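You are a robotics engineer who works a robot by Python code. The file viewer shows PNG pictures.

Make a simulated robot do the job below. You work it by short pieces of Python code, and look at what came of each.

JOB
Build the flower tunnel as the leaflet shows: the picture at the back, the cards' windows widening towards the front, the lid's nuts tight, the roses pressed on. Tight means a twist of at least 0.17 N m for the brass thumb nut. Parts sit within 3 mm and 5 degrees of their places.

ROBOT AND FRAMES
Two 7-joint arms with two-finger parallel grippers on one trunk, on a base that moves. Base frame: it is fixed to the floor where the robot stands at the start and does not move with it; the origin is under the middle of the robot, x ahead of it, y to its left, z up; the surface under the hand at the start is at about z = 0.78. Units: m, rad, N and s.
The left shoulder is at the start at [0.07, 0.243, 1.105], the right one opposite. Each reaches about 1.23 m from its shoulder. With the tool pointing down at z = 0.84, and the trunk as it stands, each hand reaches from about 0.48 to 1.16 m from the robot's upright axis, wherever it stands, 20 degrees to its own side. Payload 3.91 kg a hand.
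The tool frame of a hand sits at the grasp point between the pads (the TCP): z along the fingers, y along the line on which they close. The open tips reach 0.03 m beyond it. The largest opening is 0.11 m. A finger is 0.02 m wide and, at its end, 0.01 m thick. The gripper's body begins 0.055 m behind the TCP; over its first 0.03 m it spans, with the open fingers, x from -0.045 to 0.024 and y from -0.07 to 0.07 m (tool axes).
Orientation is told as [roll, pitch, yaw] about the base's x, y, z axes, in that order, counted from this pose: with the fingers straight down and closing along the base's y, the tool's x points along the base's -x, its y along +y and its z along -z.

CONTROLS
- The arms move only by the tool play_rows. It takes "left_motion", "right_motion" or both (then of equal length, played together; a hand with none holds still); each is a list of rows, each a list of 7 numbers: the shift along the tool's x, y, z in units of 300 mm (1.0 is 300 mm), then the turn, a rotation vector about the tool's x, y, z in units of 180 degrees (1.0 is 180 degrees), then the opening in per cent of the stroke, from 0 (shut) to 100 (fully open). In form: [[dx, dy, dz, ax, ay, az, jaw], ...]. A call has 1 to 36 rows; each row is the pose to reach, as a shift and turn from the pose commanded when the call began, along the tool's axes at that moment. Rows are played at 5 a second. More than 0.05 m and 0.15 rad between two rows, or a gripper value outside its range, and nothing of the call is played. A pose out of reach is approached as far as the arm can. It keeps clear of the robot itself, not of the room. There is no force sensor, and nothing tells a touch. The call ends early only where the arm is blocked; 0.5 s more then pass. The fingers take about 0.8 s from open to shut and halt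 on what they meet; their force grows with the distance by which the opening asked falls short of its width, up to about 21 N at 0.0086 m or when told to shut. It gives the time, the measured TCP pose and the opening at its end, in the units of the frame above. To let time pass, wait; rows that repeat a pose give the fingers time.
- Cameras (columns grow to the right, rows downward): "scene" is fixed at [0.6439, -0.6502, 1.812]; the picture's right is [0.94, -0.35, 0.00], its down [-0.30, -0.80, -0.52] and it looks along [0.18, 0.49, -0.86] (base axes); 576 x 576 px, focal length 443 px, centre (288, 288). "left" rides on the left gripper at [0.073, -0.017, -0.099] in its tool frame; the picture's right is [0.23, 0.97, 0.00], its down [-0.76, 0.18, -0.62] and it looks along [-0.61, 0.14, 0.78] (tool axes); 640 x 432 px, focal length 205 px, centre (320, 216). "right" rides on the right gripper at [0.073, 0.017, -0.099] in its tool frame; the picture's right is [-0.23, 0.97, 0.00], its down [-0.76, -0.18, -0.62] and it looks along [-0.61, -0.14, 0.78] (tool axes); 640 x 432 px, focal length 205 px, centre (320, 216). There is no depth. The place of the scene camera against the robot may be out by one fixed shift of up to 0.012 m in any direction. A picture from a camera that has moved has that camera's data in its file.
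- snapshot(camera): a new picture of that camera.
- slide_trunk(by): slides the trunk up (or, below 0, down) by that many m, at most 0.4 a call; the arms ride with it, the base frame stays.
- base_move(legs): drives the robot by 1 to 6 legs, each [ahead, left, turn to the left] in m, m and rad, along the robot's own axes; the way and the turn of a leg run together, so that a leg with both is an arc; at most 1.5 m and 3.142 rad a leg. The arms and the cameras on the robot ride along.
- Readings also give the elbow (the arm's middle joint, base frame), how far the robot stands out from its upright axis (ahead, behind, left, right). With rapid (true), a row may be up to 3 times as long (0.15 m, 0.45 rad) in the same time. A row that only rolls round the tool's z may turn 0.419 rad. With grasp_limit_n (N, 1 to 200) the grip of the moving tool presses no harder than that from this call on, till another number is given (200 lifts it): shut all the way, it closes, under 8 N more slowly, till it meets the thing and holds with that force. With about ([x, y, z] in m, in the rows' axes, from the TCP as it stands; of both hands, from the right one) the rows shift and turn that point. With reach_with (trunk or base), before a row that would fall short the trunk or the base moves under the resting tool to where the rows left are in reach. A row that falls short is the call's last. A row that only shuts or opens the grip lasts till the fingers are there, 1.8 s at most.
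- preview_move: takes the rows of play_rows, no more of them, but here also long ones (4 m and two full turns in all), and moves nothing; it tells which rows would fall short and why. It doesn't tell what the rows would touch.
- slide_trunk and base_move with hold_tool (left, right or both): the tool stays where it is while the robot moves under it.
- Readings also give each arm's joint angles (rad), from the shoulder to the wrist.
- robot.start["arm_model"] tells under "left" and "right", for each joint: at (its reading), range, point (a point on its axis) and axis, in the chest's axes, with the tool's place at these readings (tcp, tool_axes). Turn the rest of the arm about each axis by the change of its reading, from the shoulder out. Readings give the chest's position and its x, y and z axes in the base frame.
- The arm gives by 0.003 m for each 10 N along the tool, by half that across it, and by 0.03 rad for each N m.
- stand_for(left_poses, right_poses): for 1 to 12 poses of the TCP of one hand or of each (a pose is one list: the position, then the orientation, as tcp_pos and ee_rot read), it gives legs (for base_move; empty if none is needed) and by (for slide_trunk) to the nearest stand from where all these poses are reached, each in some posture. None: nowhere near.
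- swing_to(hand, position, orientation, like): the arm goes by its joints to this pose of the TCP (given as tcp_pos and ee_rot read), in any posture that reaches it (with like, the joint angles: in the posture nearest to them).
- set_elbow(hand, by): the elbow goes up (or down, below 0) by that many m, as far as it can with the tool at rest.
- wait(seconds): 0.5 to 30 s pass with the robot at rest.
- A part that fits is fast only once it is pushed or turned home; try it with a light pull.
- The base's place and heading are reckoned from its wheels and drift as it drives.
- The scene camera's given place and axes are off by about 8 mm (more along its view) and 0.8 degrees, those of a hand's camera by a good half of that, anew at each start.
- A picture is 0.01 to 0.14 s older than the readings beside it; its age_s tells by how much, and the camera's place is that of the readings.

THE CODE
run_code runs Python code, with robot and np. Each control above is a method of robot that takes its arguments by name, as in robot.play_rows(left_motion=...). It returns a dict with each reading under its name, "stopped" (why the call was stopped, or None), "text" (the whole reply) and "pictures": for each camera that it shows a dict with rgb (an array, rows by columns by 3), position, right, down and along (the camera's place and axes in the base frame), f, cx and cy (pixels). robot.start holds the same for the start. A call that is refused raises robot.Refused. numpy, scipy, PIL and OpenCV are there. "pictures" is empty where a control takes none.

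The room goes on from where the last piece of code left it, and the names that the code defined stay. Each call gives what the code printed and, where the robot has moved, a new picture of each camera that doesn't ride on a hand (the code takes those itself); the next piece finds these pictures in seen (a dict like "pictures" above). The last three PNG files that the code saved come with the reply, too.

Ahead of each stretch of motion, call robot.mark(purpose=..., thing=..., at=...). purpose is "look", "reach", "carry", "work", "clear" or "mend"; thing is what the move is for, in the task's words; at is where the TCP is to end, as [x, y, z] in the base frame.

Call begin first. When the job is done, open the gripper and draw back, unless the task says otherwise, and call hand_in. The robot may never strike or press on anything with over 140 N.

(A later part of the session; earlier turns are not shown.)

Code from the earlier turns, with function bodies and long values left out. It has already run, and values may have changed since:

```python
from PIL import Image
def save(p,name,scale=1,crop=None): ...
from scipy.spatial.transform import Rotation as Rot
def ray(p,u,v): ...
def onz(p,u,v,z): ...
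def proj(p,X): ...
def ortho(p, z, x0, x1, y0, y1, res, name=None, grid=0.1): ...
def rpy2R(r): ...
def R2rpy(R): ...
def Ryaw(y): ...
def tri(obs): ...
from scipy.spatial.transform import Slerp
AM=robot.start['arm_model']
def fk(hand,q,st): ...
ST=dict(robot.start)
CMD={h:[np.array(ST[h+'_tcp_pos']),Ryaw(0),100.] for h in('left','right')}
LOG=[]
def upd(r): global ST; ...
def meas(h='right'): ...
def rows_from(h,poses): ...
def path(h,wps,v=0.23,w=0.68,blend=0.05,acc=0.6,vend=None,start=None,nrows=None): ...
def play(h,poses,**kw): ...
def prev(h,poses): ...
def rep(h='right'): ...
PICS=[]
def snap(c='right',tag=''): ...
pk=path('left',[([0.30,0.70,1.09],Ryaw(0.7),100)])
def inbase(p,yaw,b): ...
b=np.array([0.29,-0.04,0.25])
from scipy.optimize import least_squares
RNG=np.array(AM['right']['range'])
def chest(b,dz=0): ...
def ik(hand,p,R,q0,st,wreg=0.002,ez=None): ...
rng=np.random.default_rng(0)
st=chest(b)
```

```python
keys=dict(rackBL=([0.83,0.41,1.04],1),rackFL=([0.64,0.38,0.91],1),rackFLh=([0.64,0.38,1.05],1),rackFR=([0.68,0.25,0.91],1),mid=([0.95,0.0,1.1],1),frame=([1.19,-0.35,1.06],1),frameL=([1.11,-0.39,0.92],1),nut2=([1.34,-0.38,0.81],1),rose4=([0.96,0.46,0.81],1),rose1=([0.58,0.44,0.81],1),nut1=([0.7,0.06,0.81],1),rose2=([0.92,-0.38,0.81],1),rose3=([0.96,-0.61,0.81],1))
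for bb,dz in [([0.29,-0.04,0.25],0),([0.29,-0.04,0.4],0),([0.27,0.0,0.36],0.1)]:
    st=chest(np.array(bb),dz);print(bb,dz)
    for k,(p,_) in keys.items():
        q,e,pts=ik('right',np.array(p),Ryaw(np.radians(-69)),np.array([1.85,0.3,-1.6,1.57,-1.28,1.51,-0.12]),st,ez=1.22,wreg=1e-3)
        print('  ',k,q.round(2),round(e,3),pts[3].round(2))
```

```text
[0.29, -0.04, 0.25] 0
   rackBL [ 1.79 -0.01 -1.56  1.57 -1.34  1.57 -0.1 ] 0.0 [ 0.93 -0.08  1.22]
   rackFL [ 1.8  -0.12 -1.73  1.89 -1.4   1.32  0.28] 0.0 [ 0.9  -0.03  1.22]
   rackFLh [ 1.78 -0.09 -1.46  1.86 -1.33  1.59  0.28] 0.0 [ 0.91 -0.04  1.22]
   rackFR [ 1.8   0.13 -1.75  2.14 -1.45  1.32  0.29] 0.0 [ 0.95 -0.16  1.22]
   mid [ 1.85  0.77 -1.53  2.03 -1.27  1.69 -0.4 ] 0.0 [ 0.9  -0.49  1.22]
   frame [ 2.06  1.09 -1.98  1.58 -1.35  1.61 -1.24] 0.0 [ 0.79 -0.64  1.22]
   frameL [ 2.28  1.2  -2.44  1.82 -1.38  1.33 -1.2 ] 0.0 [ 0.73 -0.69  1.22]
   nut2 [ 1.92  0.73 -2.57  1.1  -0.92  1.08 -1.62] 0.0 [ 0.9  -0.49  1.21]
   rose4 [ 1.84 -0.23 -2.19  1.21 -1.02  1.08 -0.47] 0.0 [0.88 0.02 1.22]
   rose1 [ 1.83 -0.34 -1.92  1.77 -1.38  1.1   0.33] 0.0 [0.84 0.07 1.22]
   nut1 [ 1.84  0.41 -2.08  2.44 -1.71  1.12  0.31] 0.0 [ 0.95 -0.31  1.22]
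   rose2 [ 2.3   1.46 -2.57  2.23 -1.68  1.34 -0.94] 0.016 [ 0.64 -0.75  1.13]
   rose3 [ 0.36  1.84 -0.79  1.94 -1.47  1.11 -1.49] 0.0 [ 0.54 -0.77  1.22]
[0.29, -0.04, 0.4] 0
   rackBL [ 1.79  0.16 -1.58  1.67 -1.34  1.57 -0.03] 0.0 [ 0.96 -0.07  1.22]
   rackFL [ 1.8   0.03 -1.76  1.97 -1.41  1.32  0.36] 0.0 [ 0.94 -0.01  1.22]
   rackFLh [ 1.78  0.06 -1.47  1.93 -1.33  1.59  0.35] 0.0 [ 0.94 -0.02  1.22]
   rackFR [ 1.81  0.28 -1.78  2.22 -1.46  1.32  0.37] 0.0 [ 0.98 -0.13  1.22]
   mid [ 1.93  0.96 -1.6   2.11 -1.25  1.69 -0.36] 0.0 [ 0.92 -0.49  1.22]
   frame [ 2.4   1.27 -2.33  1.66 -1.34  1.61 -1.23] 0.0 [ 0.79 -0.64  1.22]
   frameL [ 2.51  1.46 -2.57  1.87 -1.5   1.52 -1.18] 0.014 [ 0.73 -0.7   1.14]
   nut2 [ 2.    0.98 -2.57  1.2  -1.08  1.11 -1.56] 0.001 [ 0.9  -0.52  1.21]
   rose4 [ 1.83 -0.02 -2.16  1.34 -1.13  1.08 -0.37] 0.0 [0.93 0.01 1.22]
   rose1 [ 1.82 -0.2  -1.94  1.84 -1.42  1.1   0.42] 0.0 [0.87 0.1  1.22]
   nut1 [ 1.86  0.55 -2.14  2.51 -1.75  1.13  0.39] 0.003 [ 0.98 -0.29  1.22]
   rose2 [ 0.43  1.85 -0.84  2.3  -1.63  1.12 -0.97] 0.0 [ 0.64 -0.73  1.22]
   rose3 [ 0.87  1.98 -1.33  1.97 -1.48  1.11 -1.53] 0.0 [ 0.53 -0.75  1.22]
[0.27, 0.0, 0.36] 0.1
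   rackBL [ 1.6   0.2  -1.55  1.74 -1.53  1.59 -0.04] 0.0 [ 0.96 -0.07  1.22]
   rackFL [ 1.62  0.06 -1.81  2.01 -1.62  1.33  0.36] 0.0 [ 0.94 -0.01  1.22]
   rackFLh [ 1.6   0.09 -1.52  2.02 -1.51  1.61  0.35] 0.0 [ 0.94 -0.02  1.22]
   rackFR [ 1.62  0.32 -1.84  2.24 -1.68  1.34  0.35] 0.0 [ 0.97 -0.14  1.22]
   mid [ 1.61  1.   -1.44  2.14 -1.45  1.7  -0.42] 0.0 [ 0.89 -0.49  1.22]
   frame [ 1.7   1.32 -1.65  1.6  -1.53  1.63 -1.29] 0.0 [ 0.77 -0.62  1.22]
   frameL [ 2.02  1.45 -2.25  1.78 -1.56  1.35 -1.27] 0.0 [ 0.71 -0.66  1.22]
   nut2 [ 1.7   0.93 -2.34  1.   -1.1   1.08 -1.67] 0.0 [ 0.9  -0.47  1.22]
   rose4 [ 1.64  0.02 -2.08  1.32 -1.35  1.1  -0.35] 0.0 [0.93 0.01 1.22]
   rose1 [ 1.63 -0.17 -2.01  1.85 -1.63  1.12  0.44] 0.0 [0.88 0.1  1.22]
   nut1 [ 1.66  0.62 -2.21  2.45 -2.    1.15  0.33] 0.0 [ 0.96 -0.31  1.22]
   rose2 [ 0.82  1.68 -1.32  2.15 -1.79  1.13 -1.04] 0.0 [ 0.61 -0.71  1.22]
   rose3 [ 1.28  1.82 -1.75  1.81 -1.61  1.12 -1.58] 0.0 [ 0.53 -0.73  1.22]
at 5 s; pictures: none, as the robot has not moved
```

```python
b=np.array([0.28,0.0,0.27])
pl,Rl=inbase([1.10,-0.40,1.06],np.radians(111),b)
st=chest(np.zeros(3),0.12)
q,e,pts=ik('right',pl,Rl,np.array([1.7,1.3,-1.65,1.6,1.6,-1.6,-1.29]),st,ez=1.22,wreg=1e-3)
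print(pl,R2rpy(Rl),q.round(2),e,pts[3])
q0=np.array(ST['right_joint angles'])
for t in np.linspace(0,1,6):
    tt,RR,pp=fk('right',q0+(q-q0)*t,st);print(tt.round(2),pp[3].round(2),RR[:,2].round(2))
robot.mark(purpose='reach',thing='picture card: get the right arm ready',at=[float(x) for x in pl])
r=upd(robot.slide_trunk(by=0.12));print(r['stopped'])
r=upd(robot.swing_to(hand='right',position=[float(x) for x in pl],orientation=[float(x) for x in R2rpy(Rl)],like=[float(x) for x in q]))
print(r['text'])
```

```text
[ 0.68359956 -0.60422814  1.06      ] [0.         0.         1.66731547] [ 1.55  1.39 -1.5   1.8   1.58 -1.63 -1.26] 1.3470359293258288e-06 [ 0.21129499 -0.76749936  1.22004101]
[ 0.68 -0.39  1.25] [ 0.26 -0.65  1.53] [ 0.01  0.   -1.  ]
[ 0.62 -0.58  1.26] [ 0.13 -0.71  1.49] [ 0.08 -0.02 -1.  ]
[ 0.57 -0.69  1.21] [ 0.05 -0.75  1.39] [ 0.1   0.04 -0.99]
[ 0.57 -0.71  1.12] [ 0.05 -0.78  1.29] [ 0.08  0.11 -0.99]
[ 0.62 -0.67  1.06] [ 0.12 -0.78  1.22] [ 0.03  0.12 -0.99]
[ 0.68 -0.6   1.06] [ 0.21 -0.77  1.22] [ 0.  0. -1.]
None
time_s: 15.1
left_tcp_pos: [0.3002, 0.7014, 1.2119]
left_ee_rot: [-0.004, 0.004, 0.699]
left_finger_gap: 0.1101
left_joint angles: [1.449, 2.138, -1.115, 2.196, -1.302, 1.812, -2.337]
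left_elbow: [-0.1904, 0.7153, 1.2734]
right_tcp_pos: [0.6841, -0.6035, 1.0591]
right_ee_rot: [-0.001, 0.001, 1.67]
right_finger_gap: 0.1099
right_joint angles: [1.463, 1.382, -1.396, 1.792, 1.562, -1.639, -1.262]
right_elbow: [0.2093, -0.7677, 1.2164]
trunk travel left (down, up): [-0.67, 0.27]
robot x, y, heading: [0.0007, -0.0009, 0.005]
stands out: [0.754, 0.271, 0.802, 0.847]
chest position: [0.0052, -0.0005, 1.224]
chest axes: [[1.0, 0.0, -0.0037], [0.0, 1.0, 0.0], [0.0037, 0.0, 1.0]]
at 15 s; pictures: scene
```

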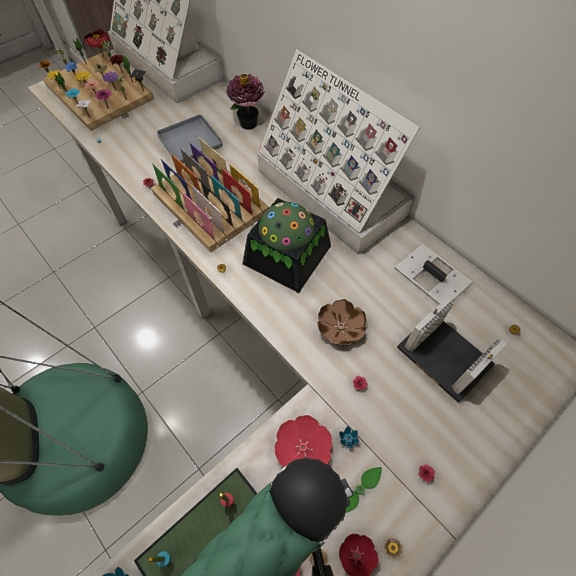

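```python
def avgsnap(c='right',n=6,tag=''):
    p=snap(c,tag);acc=np.asarray(p['rgb']).astype(np.float32)
    for i in range(n-1): acc+=np.asarray(robot.snapshot(camera=c)['pictures'][c]['rgb'])
    p['rgb']=acc/n;return p
S1=avgsnap('scene',4,'ref')
pA=avgsnap('right',4,'side table')
print(np.abs(S1['rgb']-seen['scene']['rgb']).mean())
CMD['right']=[pl.copy(),Rl.copy(),100.]
y=np.radians(111)
w=[([0.83,0.41,1.06],y),([0.83,0.41,0.91],y),([0.83,0.41,1.06],y),([1.19,-0.35,1.06],y),([1.19,-0.35,0.93],y)]
t1=robot.preview_move(right_motion=rows_from('right',[inbase(p,yy,b)+(50,) for p,yy in w]))['text'];print(t1)
w=[([0.64,0.38,1.06],y),([0.64,0.38,0.91],y),([0.58,0.44,0.81],y),([0.96,0.46,0.81],y),([0.7,0.06,0.81],y),([1.34,-0.38,0.81],y),([0.92,-0.38,0.81],y)]
t2=robot.preview_move(right_motion=rows_from('right',[inbase(p,yy,b)+(50,) for p,yy in w]))['text'];print(t2)
save(pA,'r.png',2)
```

```text
0.6789511
every row is in reach
every row is in reach
at 15 s; pictures: scene, r.png
```

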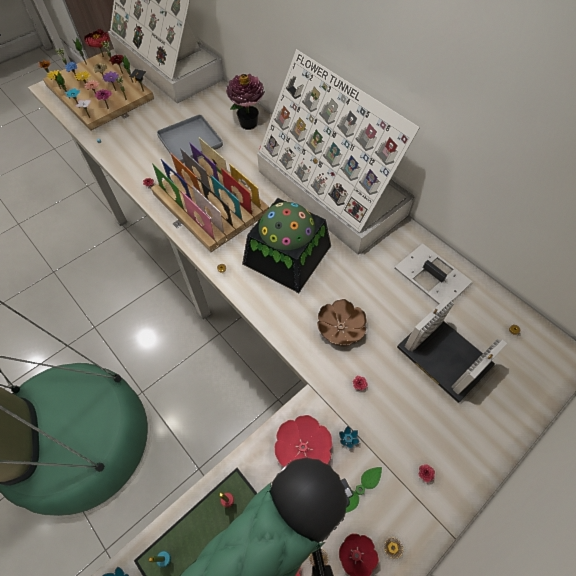

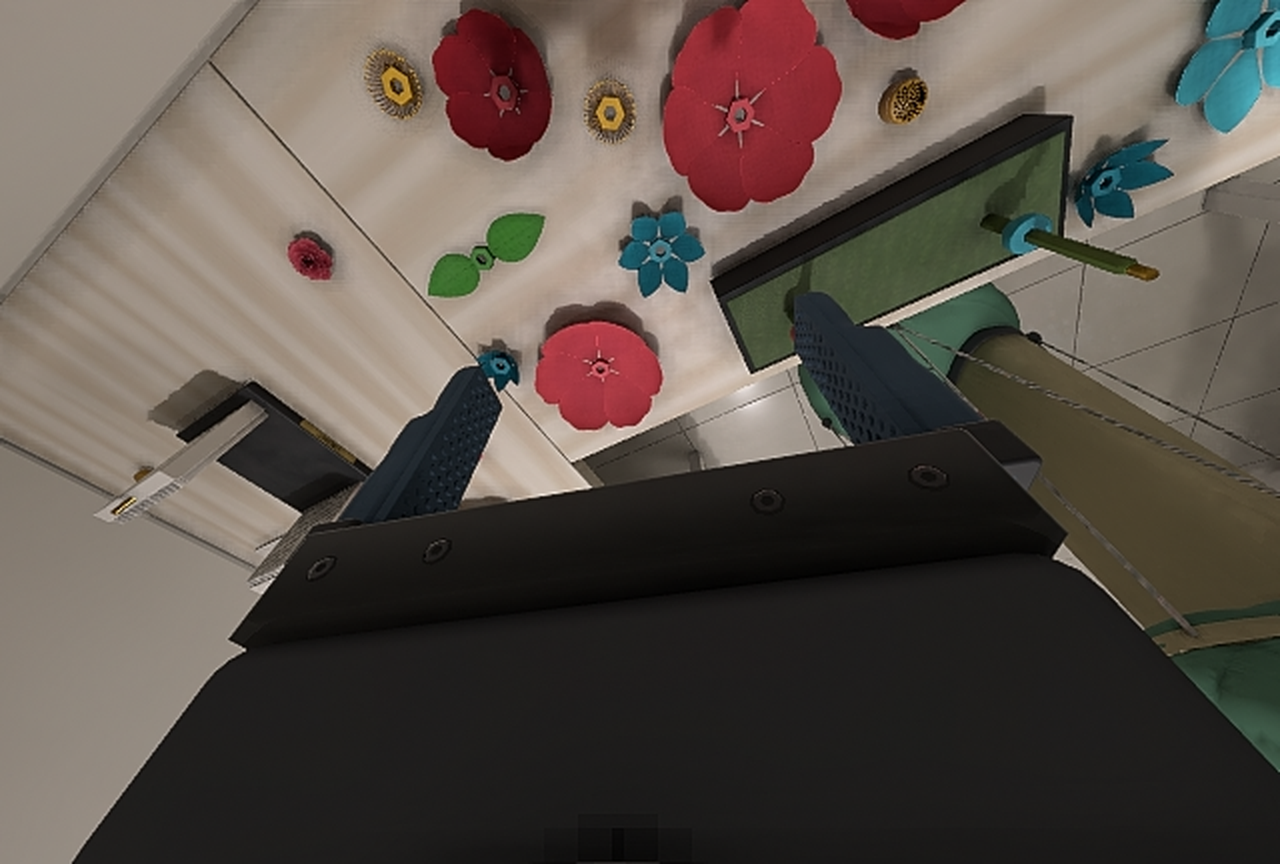

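```python
robot.mark(purpose='reach',thing='stand at the table for the cards and the frame',at=[1.10,-0.40,1.06])
r=upd(robot.base_move(legs=[[0.278,-0.038,0.265]]));print(r['text'])
pB=avgsnap('right',4,'frame look');save(pB,'r.png',2)
```

```text
time_s: 17.7
left_tcp_pos: [0.3855, 0.7543, 1.2131]
left_ee_rot: [-0.008, -0.001, 0.97]
left_finger_gap: 0.1101
left_joint angles: [1.45, 2.143, -1.115, 2.196, -1.3, 1.812, -2.339]
left_elbow: [-0.0908, 0.6396, 1.2735]
right_tcp_pos: [1.1049, -0.3997, 1.062]
right_ee_rot: [-0.004, 0.002, 1.938]
right_finger_gap: 0.1099
right_joint angles: [1.464, 1.386, -1.395, 1.794, 1.564, -1.641, -1.262]
right_elbow: [0.6926, -0.6816, 1.2155]
trunk travel left (down, up): [-0.67, 0.27]
robot x, y, heading: [0.2917, -0.0041, 0.272]
stands out: [0.751, 0.275, 0.801, 0.847]
chest position: [0.2896, 0.0004, 1.2241]
chest axes: [[0.9635, 0.2677, -0.0021], [-0.2677, 0.9635, -0.0001], [0.002, 0.0006, 1.0]]
at 18 s; pictures: scene, r.png
```

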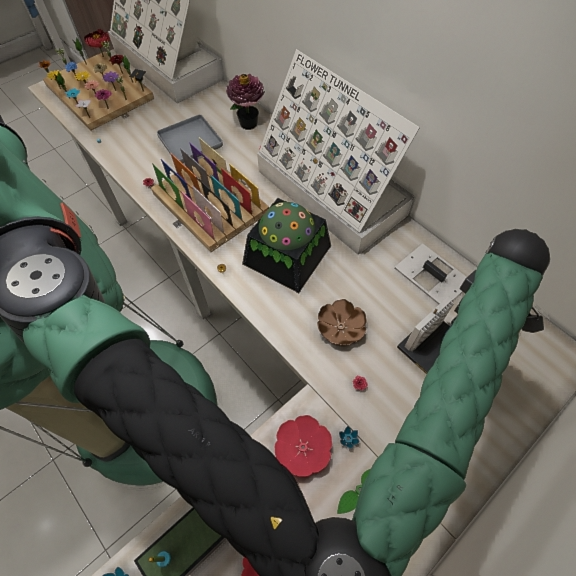

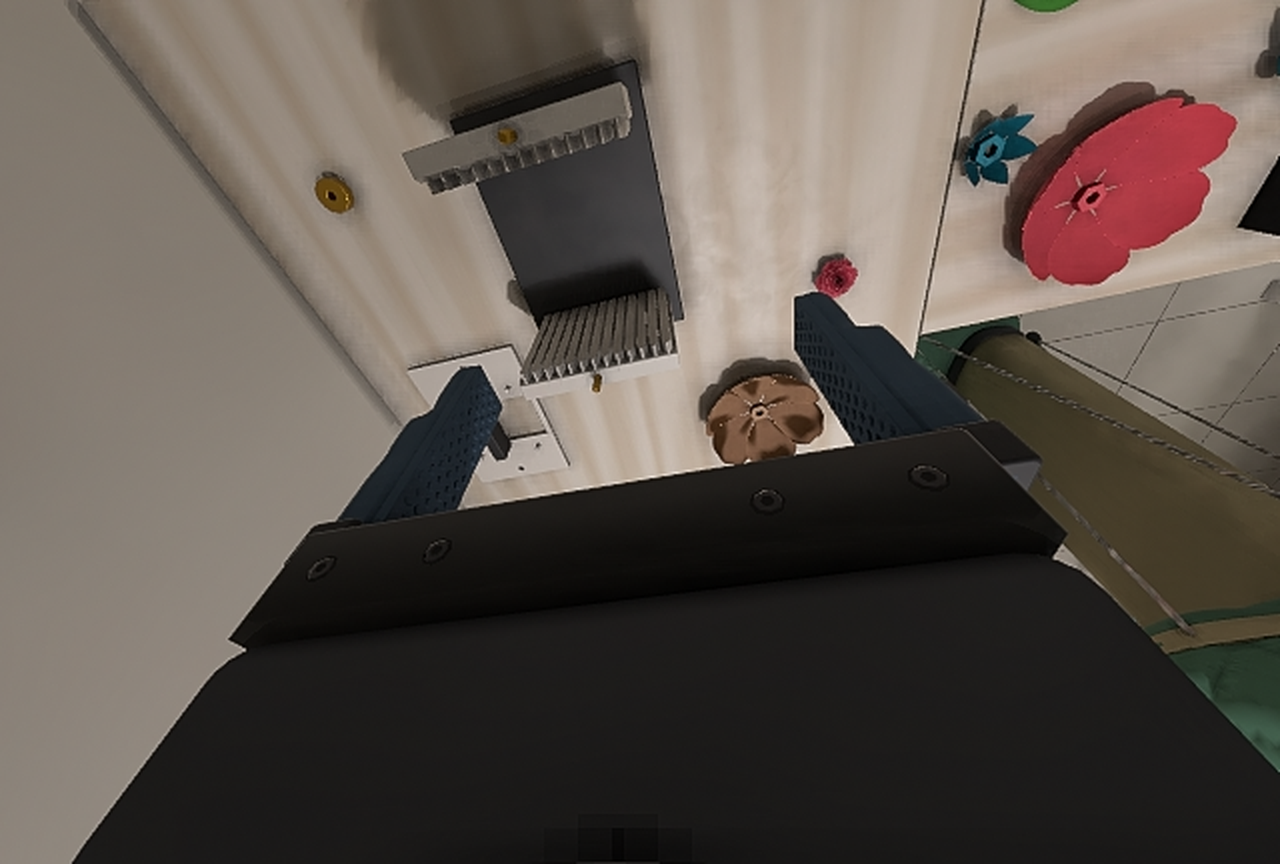

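```python
save(pB,'a.png',9,(190,20,340,115))
save(pB,'b.png',12,(245,135,350,205))
pB2=snap('right');print({k:v for k,v in pB2.items() if k!='rgb'})
print(pB['R'].T@(pB['position']-pB['tcp']),pB['R'].T@pB['right'],pB['R'].T@pB['down'],pB['R'].T@pB['along'])
print(pA['R'].T@(pA['position']-pA['tcp']),pA['R'].T@pA['right'],pA['R'].T@pA['down'],pA['R'].T@pA['along'])
```

```text
{'position': array([ 1.1152, -0.4753,  1.1603]), 'right': array([-0.9905, -0.1377, -0.0029]), 'down': array([-0.1095,  0.775 ,  0.6224]), 'along': array([-0.0835,  0.6169, -0.7827]), 'f': 205.0, 'cx': 320.0, 'cy': 216.0, 'age_s': 0.053, 'cam': 'right', 'tag': '', 'tcp': array([ 1.1049, -0.3997,  1.062 ]), 'R': array([[ 3.59006212e-01, -9.33324555e-01,  4.45133726e-03],
       [-9.33333027e-01, -3.59011524e-01, -4.30629721e-04],
       [ 1.99999867e-03, -3.99998133e-03, -9.99990000e-01]]), 'gap': 0.1099, 'id': 3}
[ 0.07445434  0.01713483 -0.09822061] [-0.22708149  0.97390546 -0.00144978] [-0.76139948 -0.17852448 -0.62321494] [-0.60731556 -0.14041082  0.78205483]
[ 0.07449605  0.01775744 -0.09874336] [-2.28645297e-01  9.73541338e-01 -5.02186449e-04] [-0.76232668 -0.17936398 -0.62188358] [-0.60553377 -0.14181314  0.78313706]
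at 18 s; pictures: a.png, b.png
```

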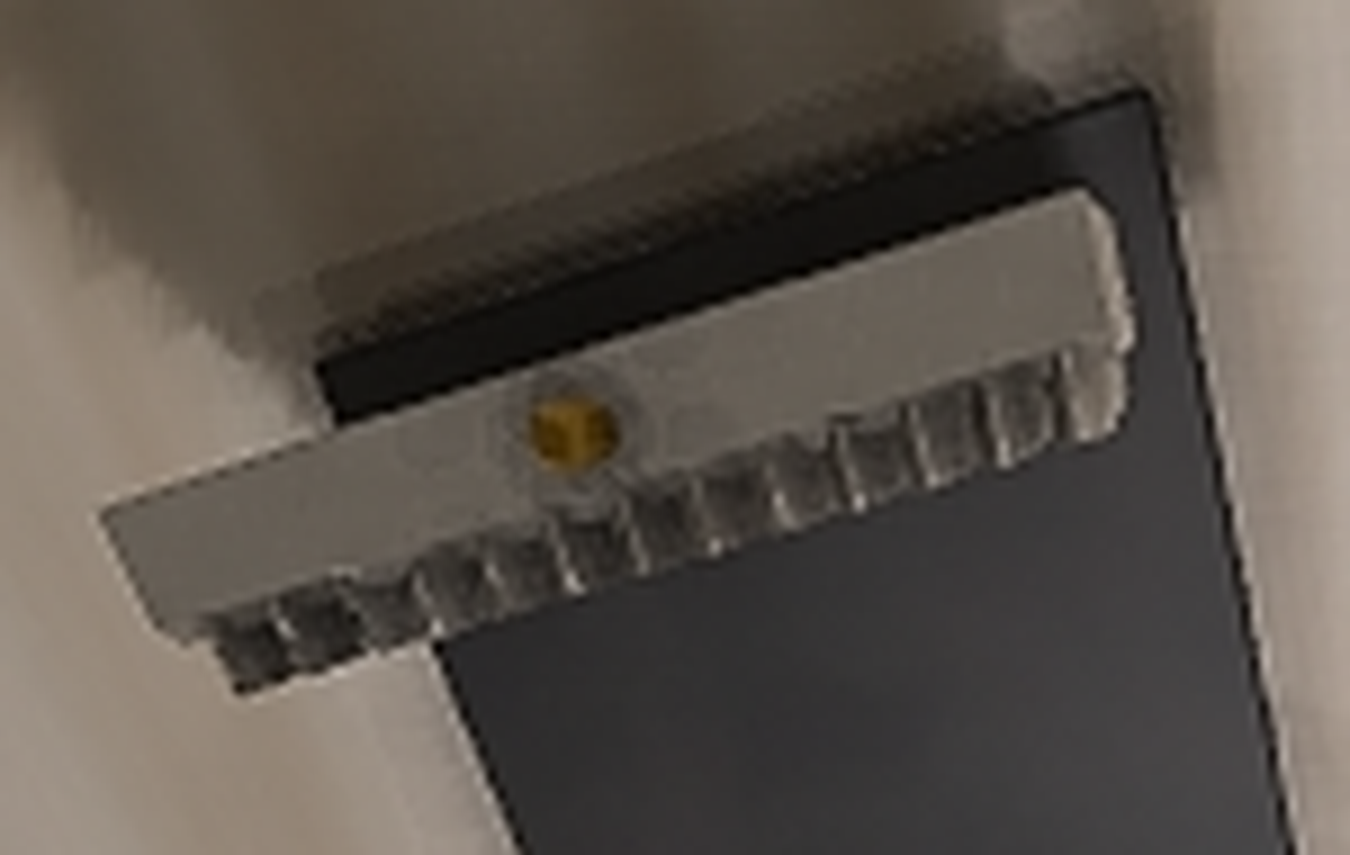

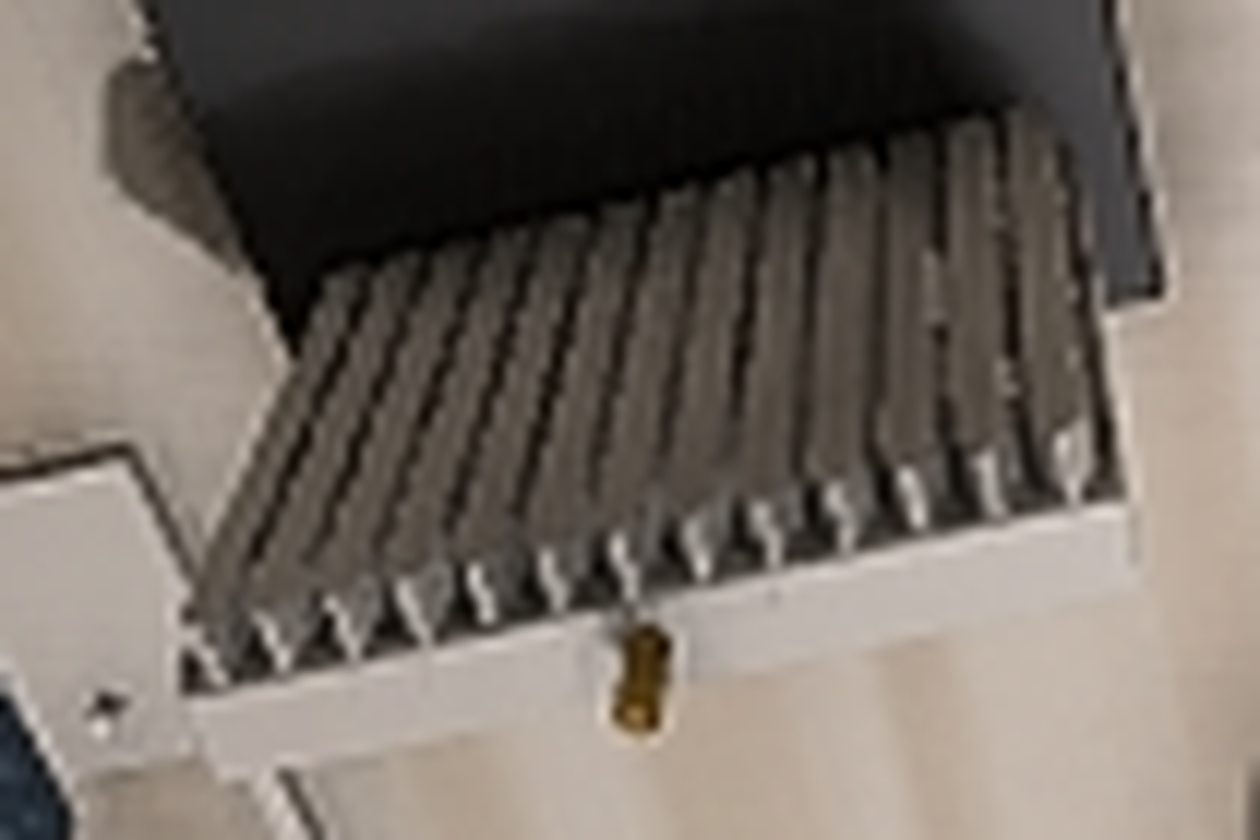

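```python
from PIL import ImageDraw
def view(p,crop,scale,name,pts=None,lines=None,gamma=1.0,ticks=10):
    a=np.clip(np.asarray(p['rgb'],np.float32),0,255)
    if gamma!=1: a=255*(a/255)**gamma
    im=Image.fromarray(a.astype(np.uint8)).crop(crop);im=im.resize((im.width*scale,im.height*scale),Image.BICUBIC)
    d=ImageDraw.Draw(im);f=lambda uv:((uv[0]-crop[0])*scale,(uv[1]-crop[1])*scale)
    if ticks:
        for u in range((crop[0]//ticks+1)*ticks,crop[2],ticks): x=(u-crop[0])*scale;d.line([x,0,x,6],fill='yellow');d.text((x+2,6),str(u),fill='yellow')
        for v in range((crop[1]//ticks+1)*ticks,crop[3],ticks): y=(v-crop[1])*scale;d.line([0,y,6,y],fill='yellow');d.text((8,y-5),str(v),fill='yellow')
    for X in (pts if pts is not None else []):
        x,y=f(proj(p,X));d.ellipse([x-2.5,y-2.5,x+2.5,y+2.5],outline='red')
    for ln in (lines or []):
        d.line([f(proj(p,X)) for X in ln],fill=(0,255,0))
    if name: im.save(name)
    return im
def T2W(p,X): return p['tcp']+np.asarray(X)@p['R'].T
fl=[]
for s in(-1,1):
    for z in (0.03,0.0):
        fl.append(T2W(pB,[[-.01,s*.055,z],[.01,s*.055,z],[.01,s*.065,z],[-.01,s*.065,z],[-.01,s*.055,z]]))
view(pB,(170,170,270,270),10,'a.png',lines=fl,gamma=0.55)
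view(pB,(385,135,495,235),10,'b.png',lines=fl,gamma=0.55)
print(pB['position'],pB2['position'],pB['along'],pB2['along'])
```

```text
[ 1.1152 -0.4753  1.1603] [ 1.1152 -0.4753  1.1603] [-0.0835  0.6169 -0.7827] [-0.0835  0.6169 -0.7827]
at 18 s; pictures: a.png, b.png
```

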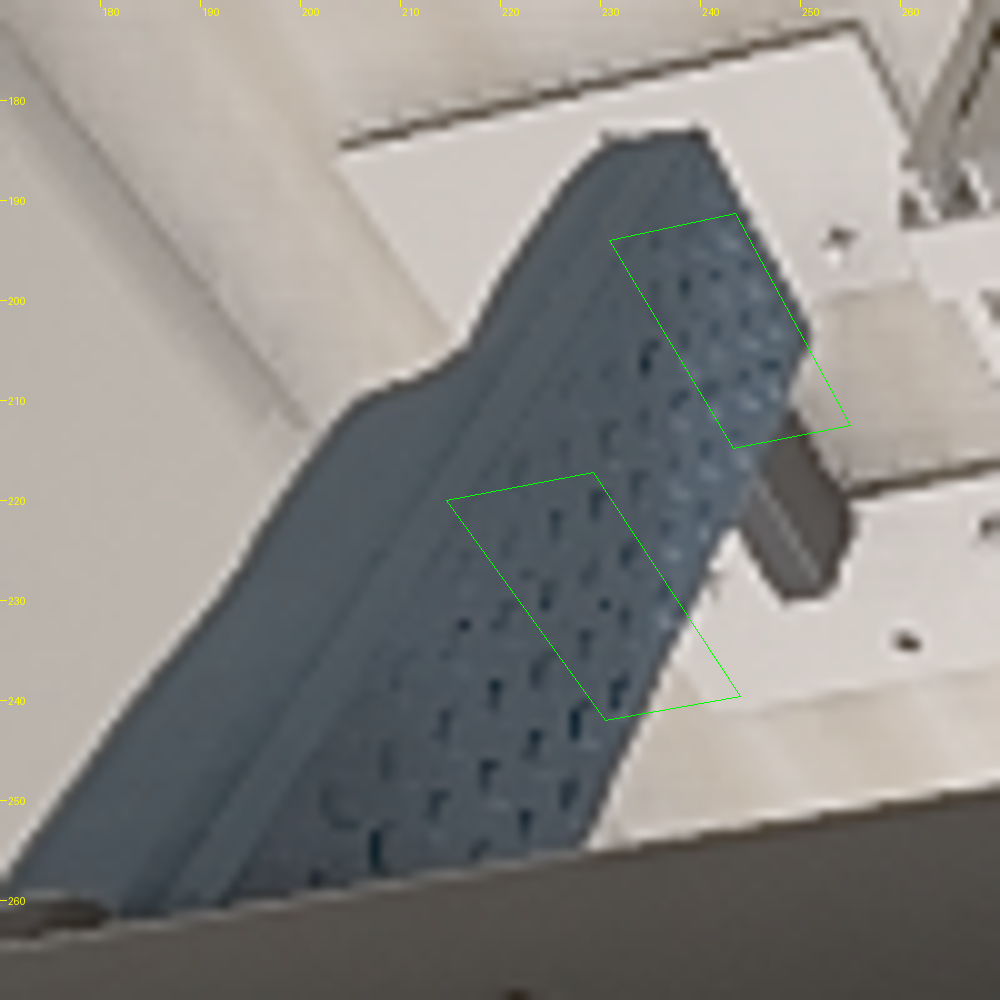

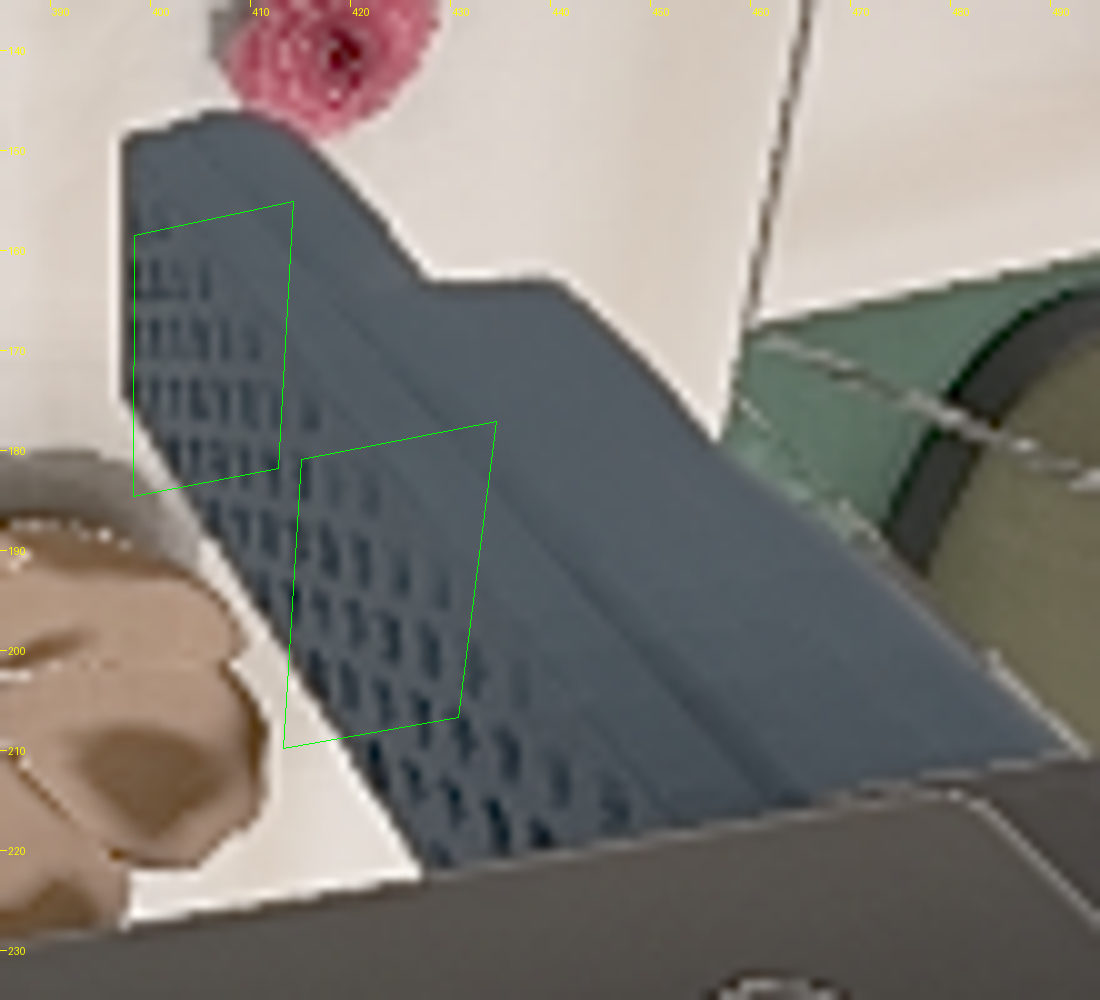

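```python
TH=np.radians(20.9);U=np.array([np.cos(TH),np.sin(TH),0]);V=np.array([-np.sin(TH),np.cos(TH),0]);Z=np.array([0,0,1.])
def W(u,v,z): return u*U+v*V+z*Z
def uvz(p): p=np.asarray(p);return np.stack([p@U,p@V,p[...,2]],-1)
CMD['right']=[np.array([1.1049,-0.3997,1.060]),Ryaw(1.937),100.]
CMD['left']=[meas('left')[0],Ryaw(0.97),100.]
RC=Ryaw(TH+np.pi/2)
print(uvz(CMD['right'][0]),uvz([0.7316,0.4432,0.907]),uvz([0.8387,0.193,0.897]))
ps=path('right',[(W(0.86,-0.07,1.07),RC,100)])
print(prev('right',ps))
robot.mark(purpose='reach',thing='picture card',at=[float(x) for x in W(0.87,0.09,0.92)])
r=play('right',ps);rep()
pC=avgsnap('right',4,'rack look');save(pC,'r.png',2)
```

```text
[ 0.88961435 -0.76756134  1.06      ] [0.84157027 0.1530499  0.907     ] [ 0.85236773 -0.1188947   0.897     ]
every row is in reach
t 22.3 right [0.829  0.2397 1.0694] [0.0, 0.004, 1.939] gap 0.1099 err mm [ 0.6 -1.7 -0.6] mrad [-3.7 -1.4  3.4] q [1.524, 0.391, -1.445, 2.046, 1.576, -1.684, -0.017] elb [0.957, -0.2447, 1.2058]
at 22 s; pictures: scene, r.png
```

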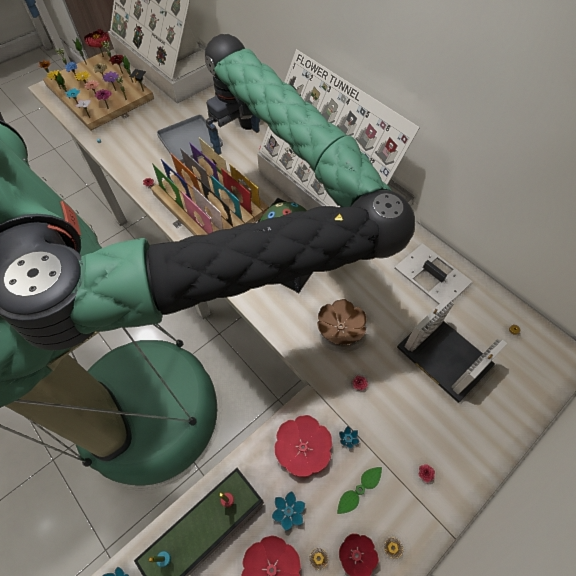

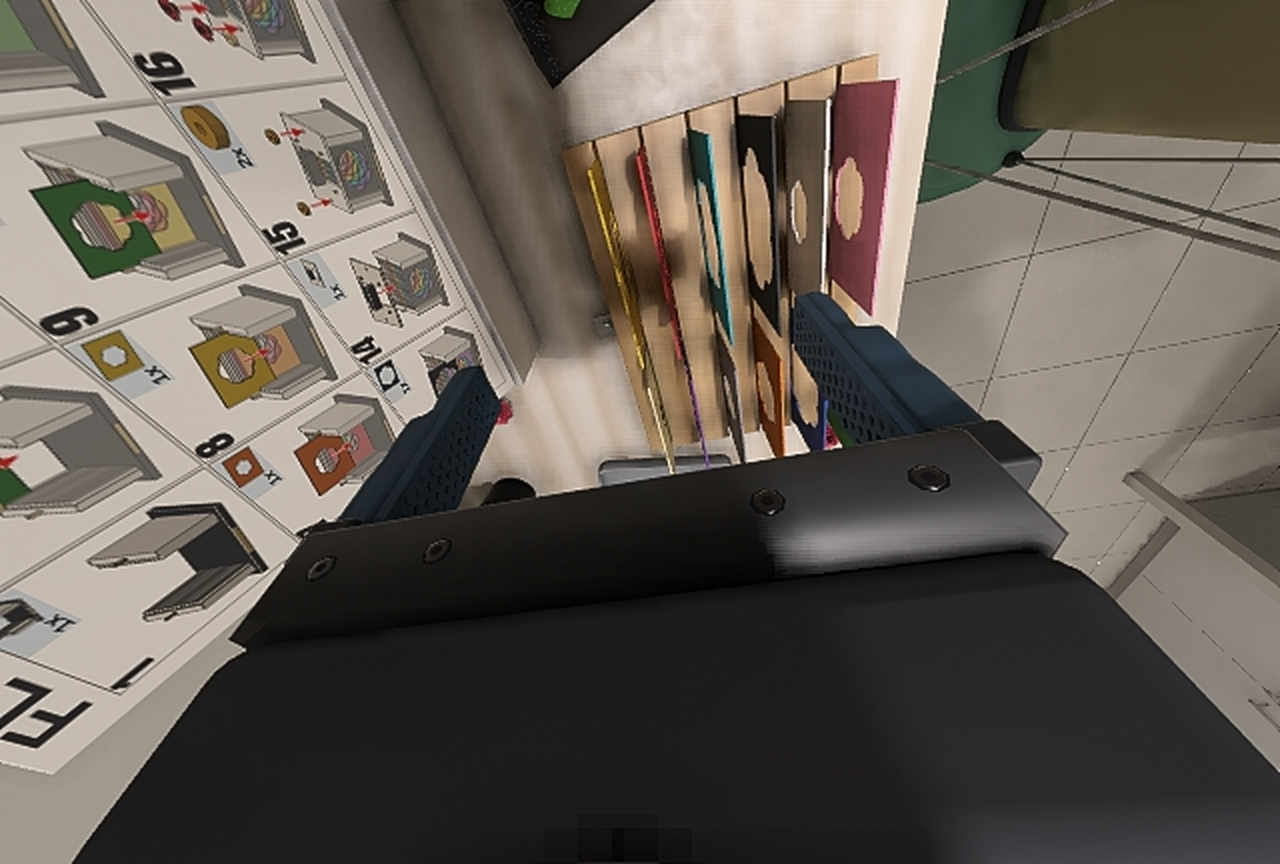

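```python
im=Image.fromarray(np.clip(pC['rgb'],0,255).astype(np.uint8)).crop((0,0,260,330)).resize((1300,1650),Image.LANCZOS).rotate(115,expand=True,resample=Image.BICUBIC)
im.resize((int(im.width*.8),int(im.height*.8))).save('a.png')
view(pC,(275,20,460,245),6,'b.png',gamma=0.8)
```

```text
at 22 s; pictures: a.png, b.png
```

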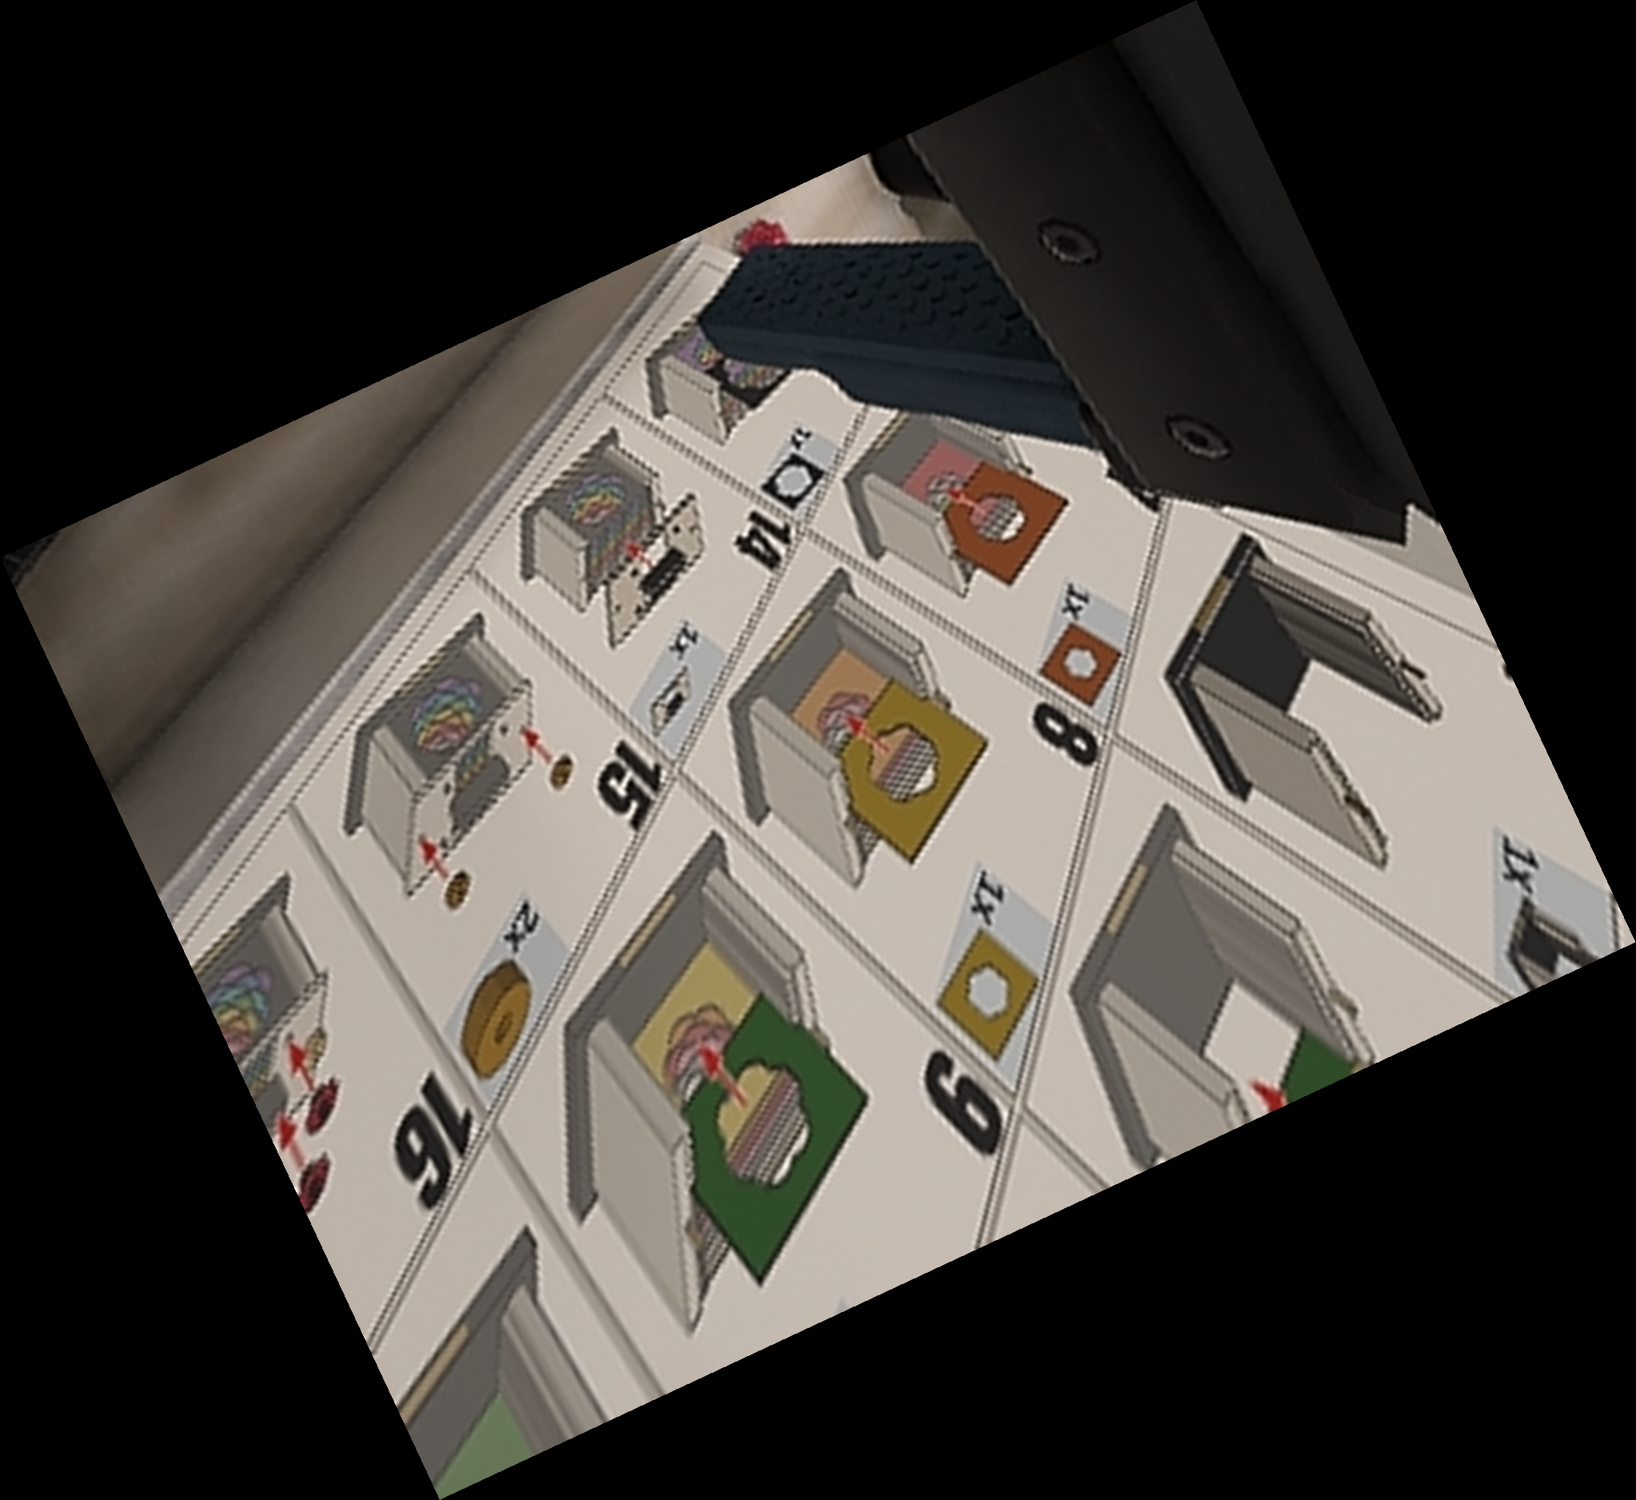

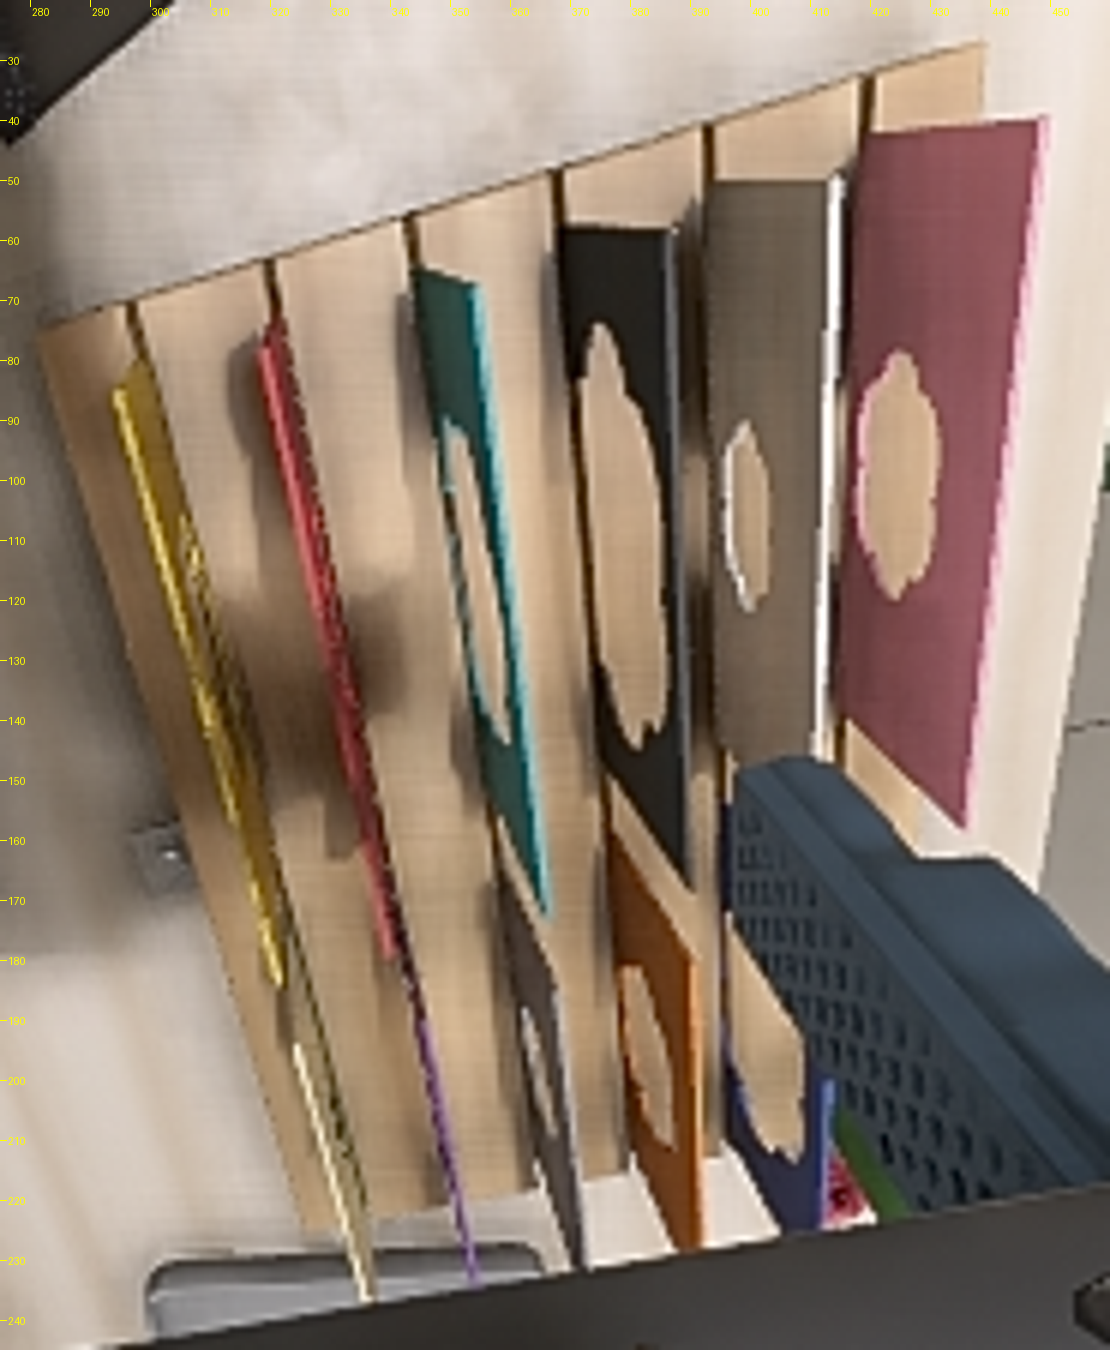

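```python
# mount correction: shift (tool axes) and small turn (tool axes), applied to the given camera pose
CAL={'t':np.zeros(3),'r':np.zeros(3)}
MN=np.array([[-0.2279,0.9737,0],[-0.7620,-0.1784,-0.6225],[-0.6062,-0.1419,0.7826]]).T
MN=Rot.from_matrix(MN).as_matrix()
TN=np.array([0.0742,0.0172,-0.0987])
def campose(p): return Rot.from_matrix(np.stack([p['right'],p['down'],p['along']],1)).as_matrix()
def toolpose(p):
    R=campose(p)@MN.T; return np.array(p['position'])-R@TN,R
def fix(p,cal=None):
    cal=cal or CAL
    t,R=toolpose(p);Rc=R@Rot.from_rotvec(cal['r']).as_matrix()@MN
    q=dict(p);q.update(position=t+R@(TN+cal['t']),right=Rc[:,0],down=Rc[:,1],along=Rc[:,2],tcp=t,R=R);return q
for p in(pA,pB,pC): 
    t,R=toolpose(p);print(((t-p['tcp'])*1000).round(1),(Rot.from_matrix(R@p['R'].T).as_rotvec()*1000).round(1))
FT=np.array([[.01,-.055,.03],[-.01,-.055,.03],[.01,.055,.03],[-.01,.055,.03]]);FU=np.array([(240.6,182.6),(251.0,203.5),(397.0,148.8),(397.0,174.8)])
def fres(cal):
    q=fix(pB,cal);return (proj(q,T2W(q,FT))-FU).ravel()
s=least_squares(lambda x:np.r_[fres({'t':x[:3],'r':x[3:]})/0.5,x[:3]/0.004,x[3:]/0.005],np.zeros(6));print(s.x,s.fun[:8]*0.5)
CAL={'t':s.x[:3],'r':s.x[3:]}
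q=fix(pC)
tops=dict(yellow=[(295.0,84.3),(321.3,184.2)],red=[(318.8,77.5),(339.8,179.8)],teal=[(354.3,67.3),(366.3,172.8)],black=[(387.2,58.0),(389.8,168.5)],lgray=[(414.3,48.8)],pink=[(448.7,39.3),(435.7,157.8)],pic=[(324.2,193.8)],purple=[(345.5,189.5)],dgray=[(367.5,184.5)],orange=[(390.5,180)])
for z in(0.89,0.9):
    print(z)
    for k,v in tops.items(): print(k,[uvz(onz(q,*uv,z)).round(4)[:2] for uv in v])
print([uvz(onz(q,*uv,0.80)).round(4)[:2] for uv in [(281.2,75.3),(296.8,70.3),(319.8,63.2),(343.0,55.8),(367.7,48.3),(392.9,40.7),(419.6,32.6),(438.8,27),(325.5,225)]])
```

```text
[-0.5 -0.4 -0. ] [-0.8  0.6 -0.7]
[-0.1 -0.2 -0.4] [0.7 1.6 0.9]
[-1.3  1.2  1. ] [3.4 2.1 0.6]
[-0.00588723  0.00035103 -0.00188202  0.00056225 -0.00251982 -0.00306894] [-0.5399516  -0.52429375  0.91745544  0.67950243 -0.08908126 -0.65439328
 -0.18518852  0.67502628]
0.89
yellow [array([ 0.8765, -0.1166]), array([0.8754, 0.0189])]
red [array([ 0.8481, -0.1169]), array([0.846 , 0.0177])]
teal [array([ 0.8076, -0.1173]), array([0.8053, 0.0149])]
black [array([ 0.7717, -0.1176]), array([0.7708, 0.0155])]
lgray [array([ 0.7435, -0.1191])]
pink [array([ 0.7091, -0.1192]), array([0.7065, 0.0132])]
pic [array([0.8747, 0.0372])]
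purple [array([0.84  , 0.0368])]
dgray [array([0.8051, 0.0354])]
orange [array([0.77  , 0.0353])]
0.9
yellow [array([ 0.8753, -0.1174]), array([0.8742, 0.0133])]
red [array([ 0.8479, -0.1176]), array([0.8459, 0.0121])]
teal [array([ 0.8088, -0.1181]), array([0.8066, 0.0094])]
black [array([ 0.7742, -0.1183]), array([0.7733, 0.0101])]
lgray [array([ 0.747 , -0.1198])]
pink [array([ 0.7138, -0.1199]), array([0.7113, 0.0078])]
pic [array([0.8735, 0.0309])]
purple [array([0.84  , 0.0306])]
dgray [array([0.8064, 0.0292])]
orange [array([0.7725, 0.0291])]
[array([ 0.9043, -0.125 ]), array([ 0.8798, -0.1257]), array([ 0.8448, -0.1264]), array([ 0.8107, -0.1273]), array([ 0.7756, -0.1279]), array([ 0.7412, -0.1284]), array([ 0.7059, -0.1289]), array([ 0.6814, -0.1291]), array([0.9005, 0.1805])]
at 22 s; pictures: none, as the robot has not moved
```

```python
TH=np.radians(21.5);Uo,Vo=U.copy(),V.copy();U=np.array([np.cos(TH),np.sin(TH),0]);V=np.array([-np.sin(TH),np.cos(TH),0]);RC=Ryaw(TH+np.pi/2)
tgt=0.873*Uo+0.097*Vo+0.965*Z;print(uvz(tgt))
ps=path('right',[(tgt+0.05*Z-0.02*V,RC,30),(tgt,RC,22)],blend=0.05)
r=play('right',ps);rep()
pD=avgsnap('right',4,'above picture card');save(pD,'r.png',2)
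def rep2(p):
    t,R=toolpose(p);print('cam-derived tcp uvz',uvz(t).round(4),'cmd',uvz(CMD['right'][0]).round(4),'read',uvz(meas()[0]).round(4),'rot vs RC (u,v,z) mrad',(uvz(Rot.from_matrix(R@RC.T).as_rotvec())*1000).round(1),'read',(uvz(Rot.from_matrix(meas()[1]@RC.T).as_rotvec())*1000).round(1))
rep2(pD)
view(pD,(240,60,440,250),6,'b.png',gamma=0.8)
```

```text
[0.8739679  0.08785281 0.965     ]
t 24.6 right [0.7835 0.4016 0.9647] [0.002, 0.004, 1.947] gap 0.0246 err mm [ 2.5 -0.5 -0.3] mrad [-4.5  0.4  1. ] q [1.433, 0.084, -1.557, 1.784, 1.435, -1.602, 0.021] elb [0.9396, -0.0793, 1.1508]
cam-derived tcp uvz [0.8764 0.0871 0.9662] cmd [0.874  0.0879 0.965 ] read [0.8762 0.0865 0.9647] rot vs RC (u,v,z) mrad [-2.7  4.6  2.2] read [-4.  2.  1.]
at 25 s; pictures: scene, r.png, b.png
```

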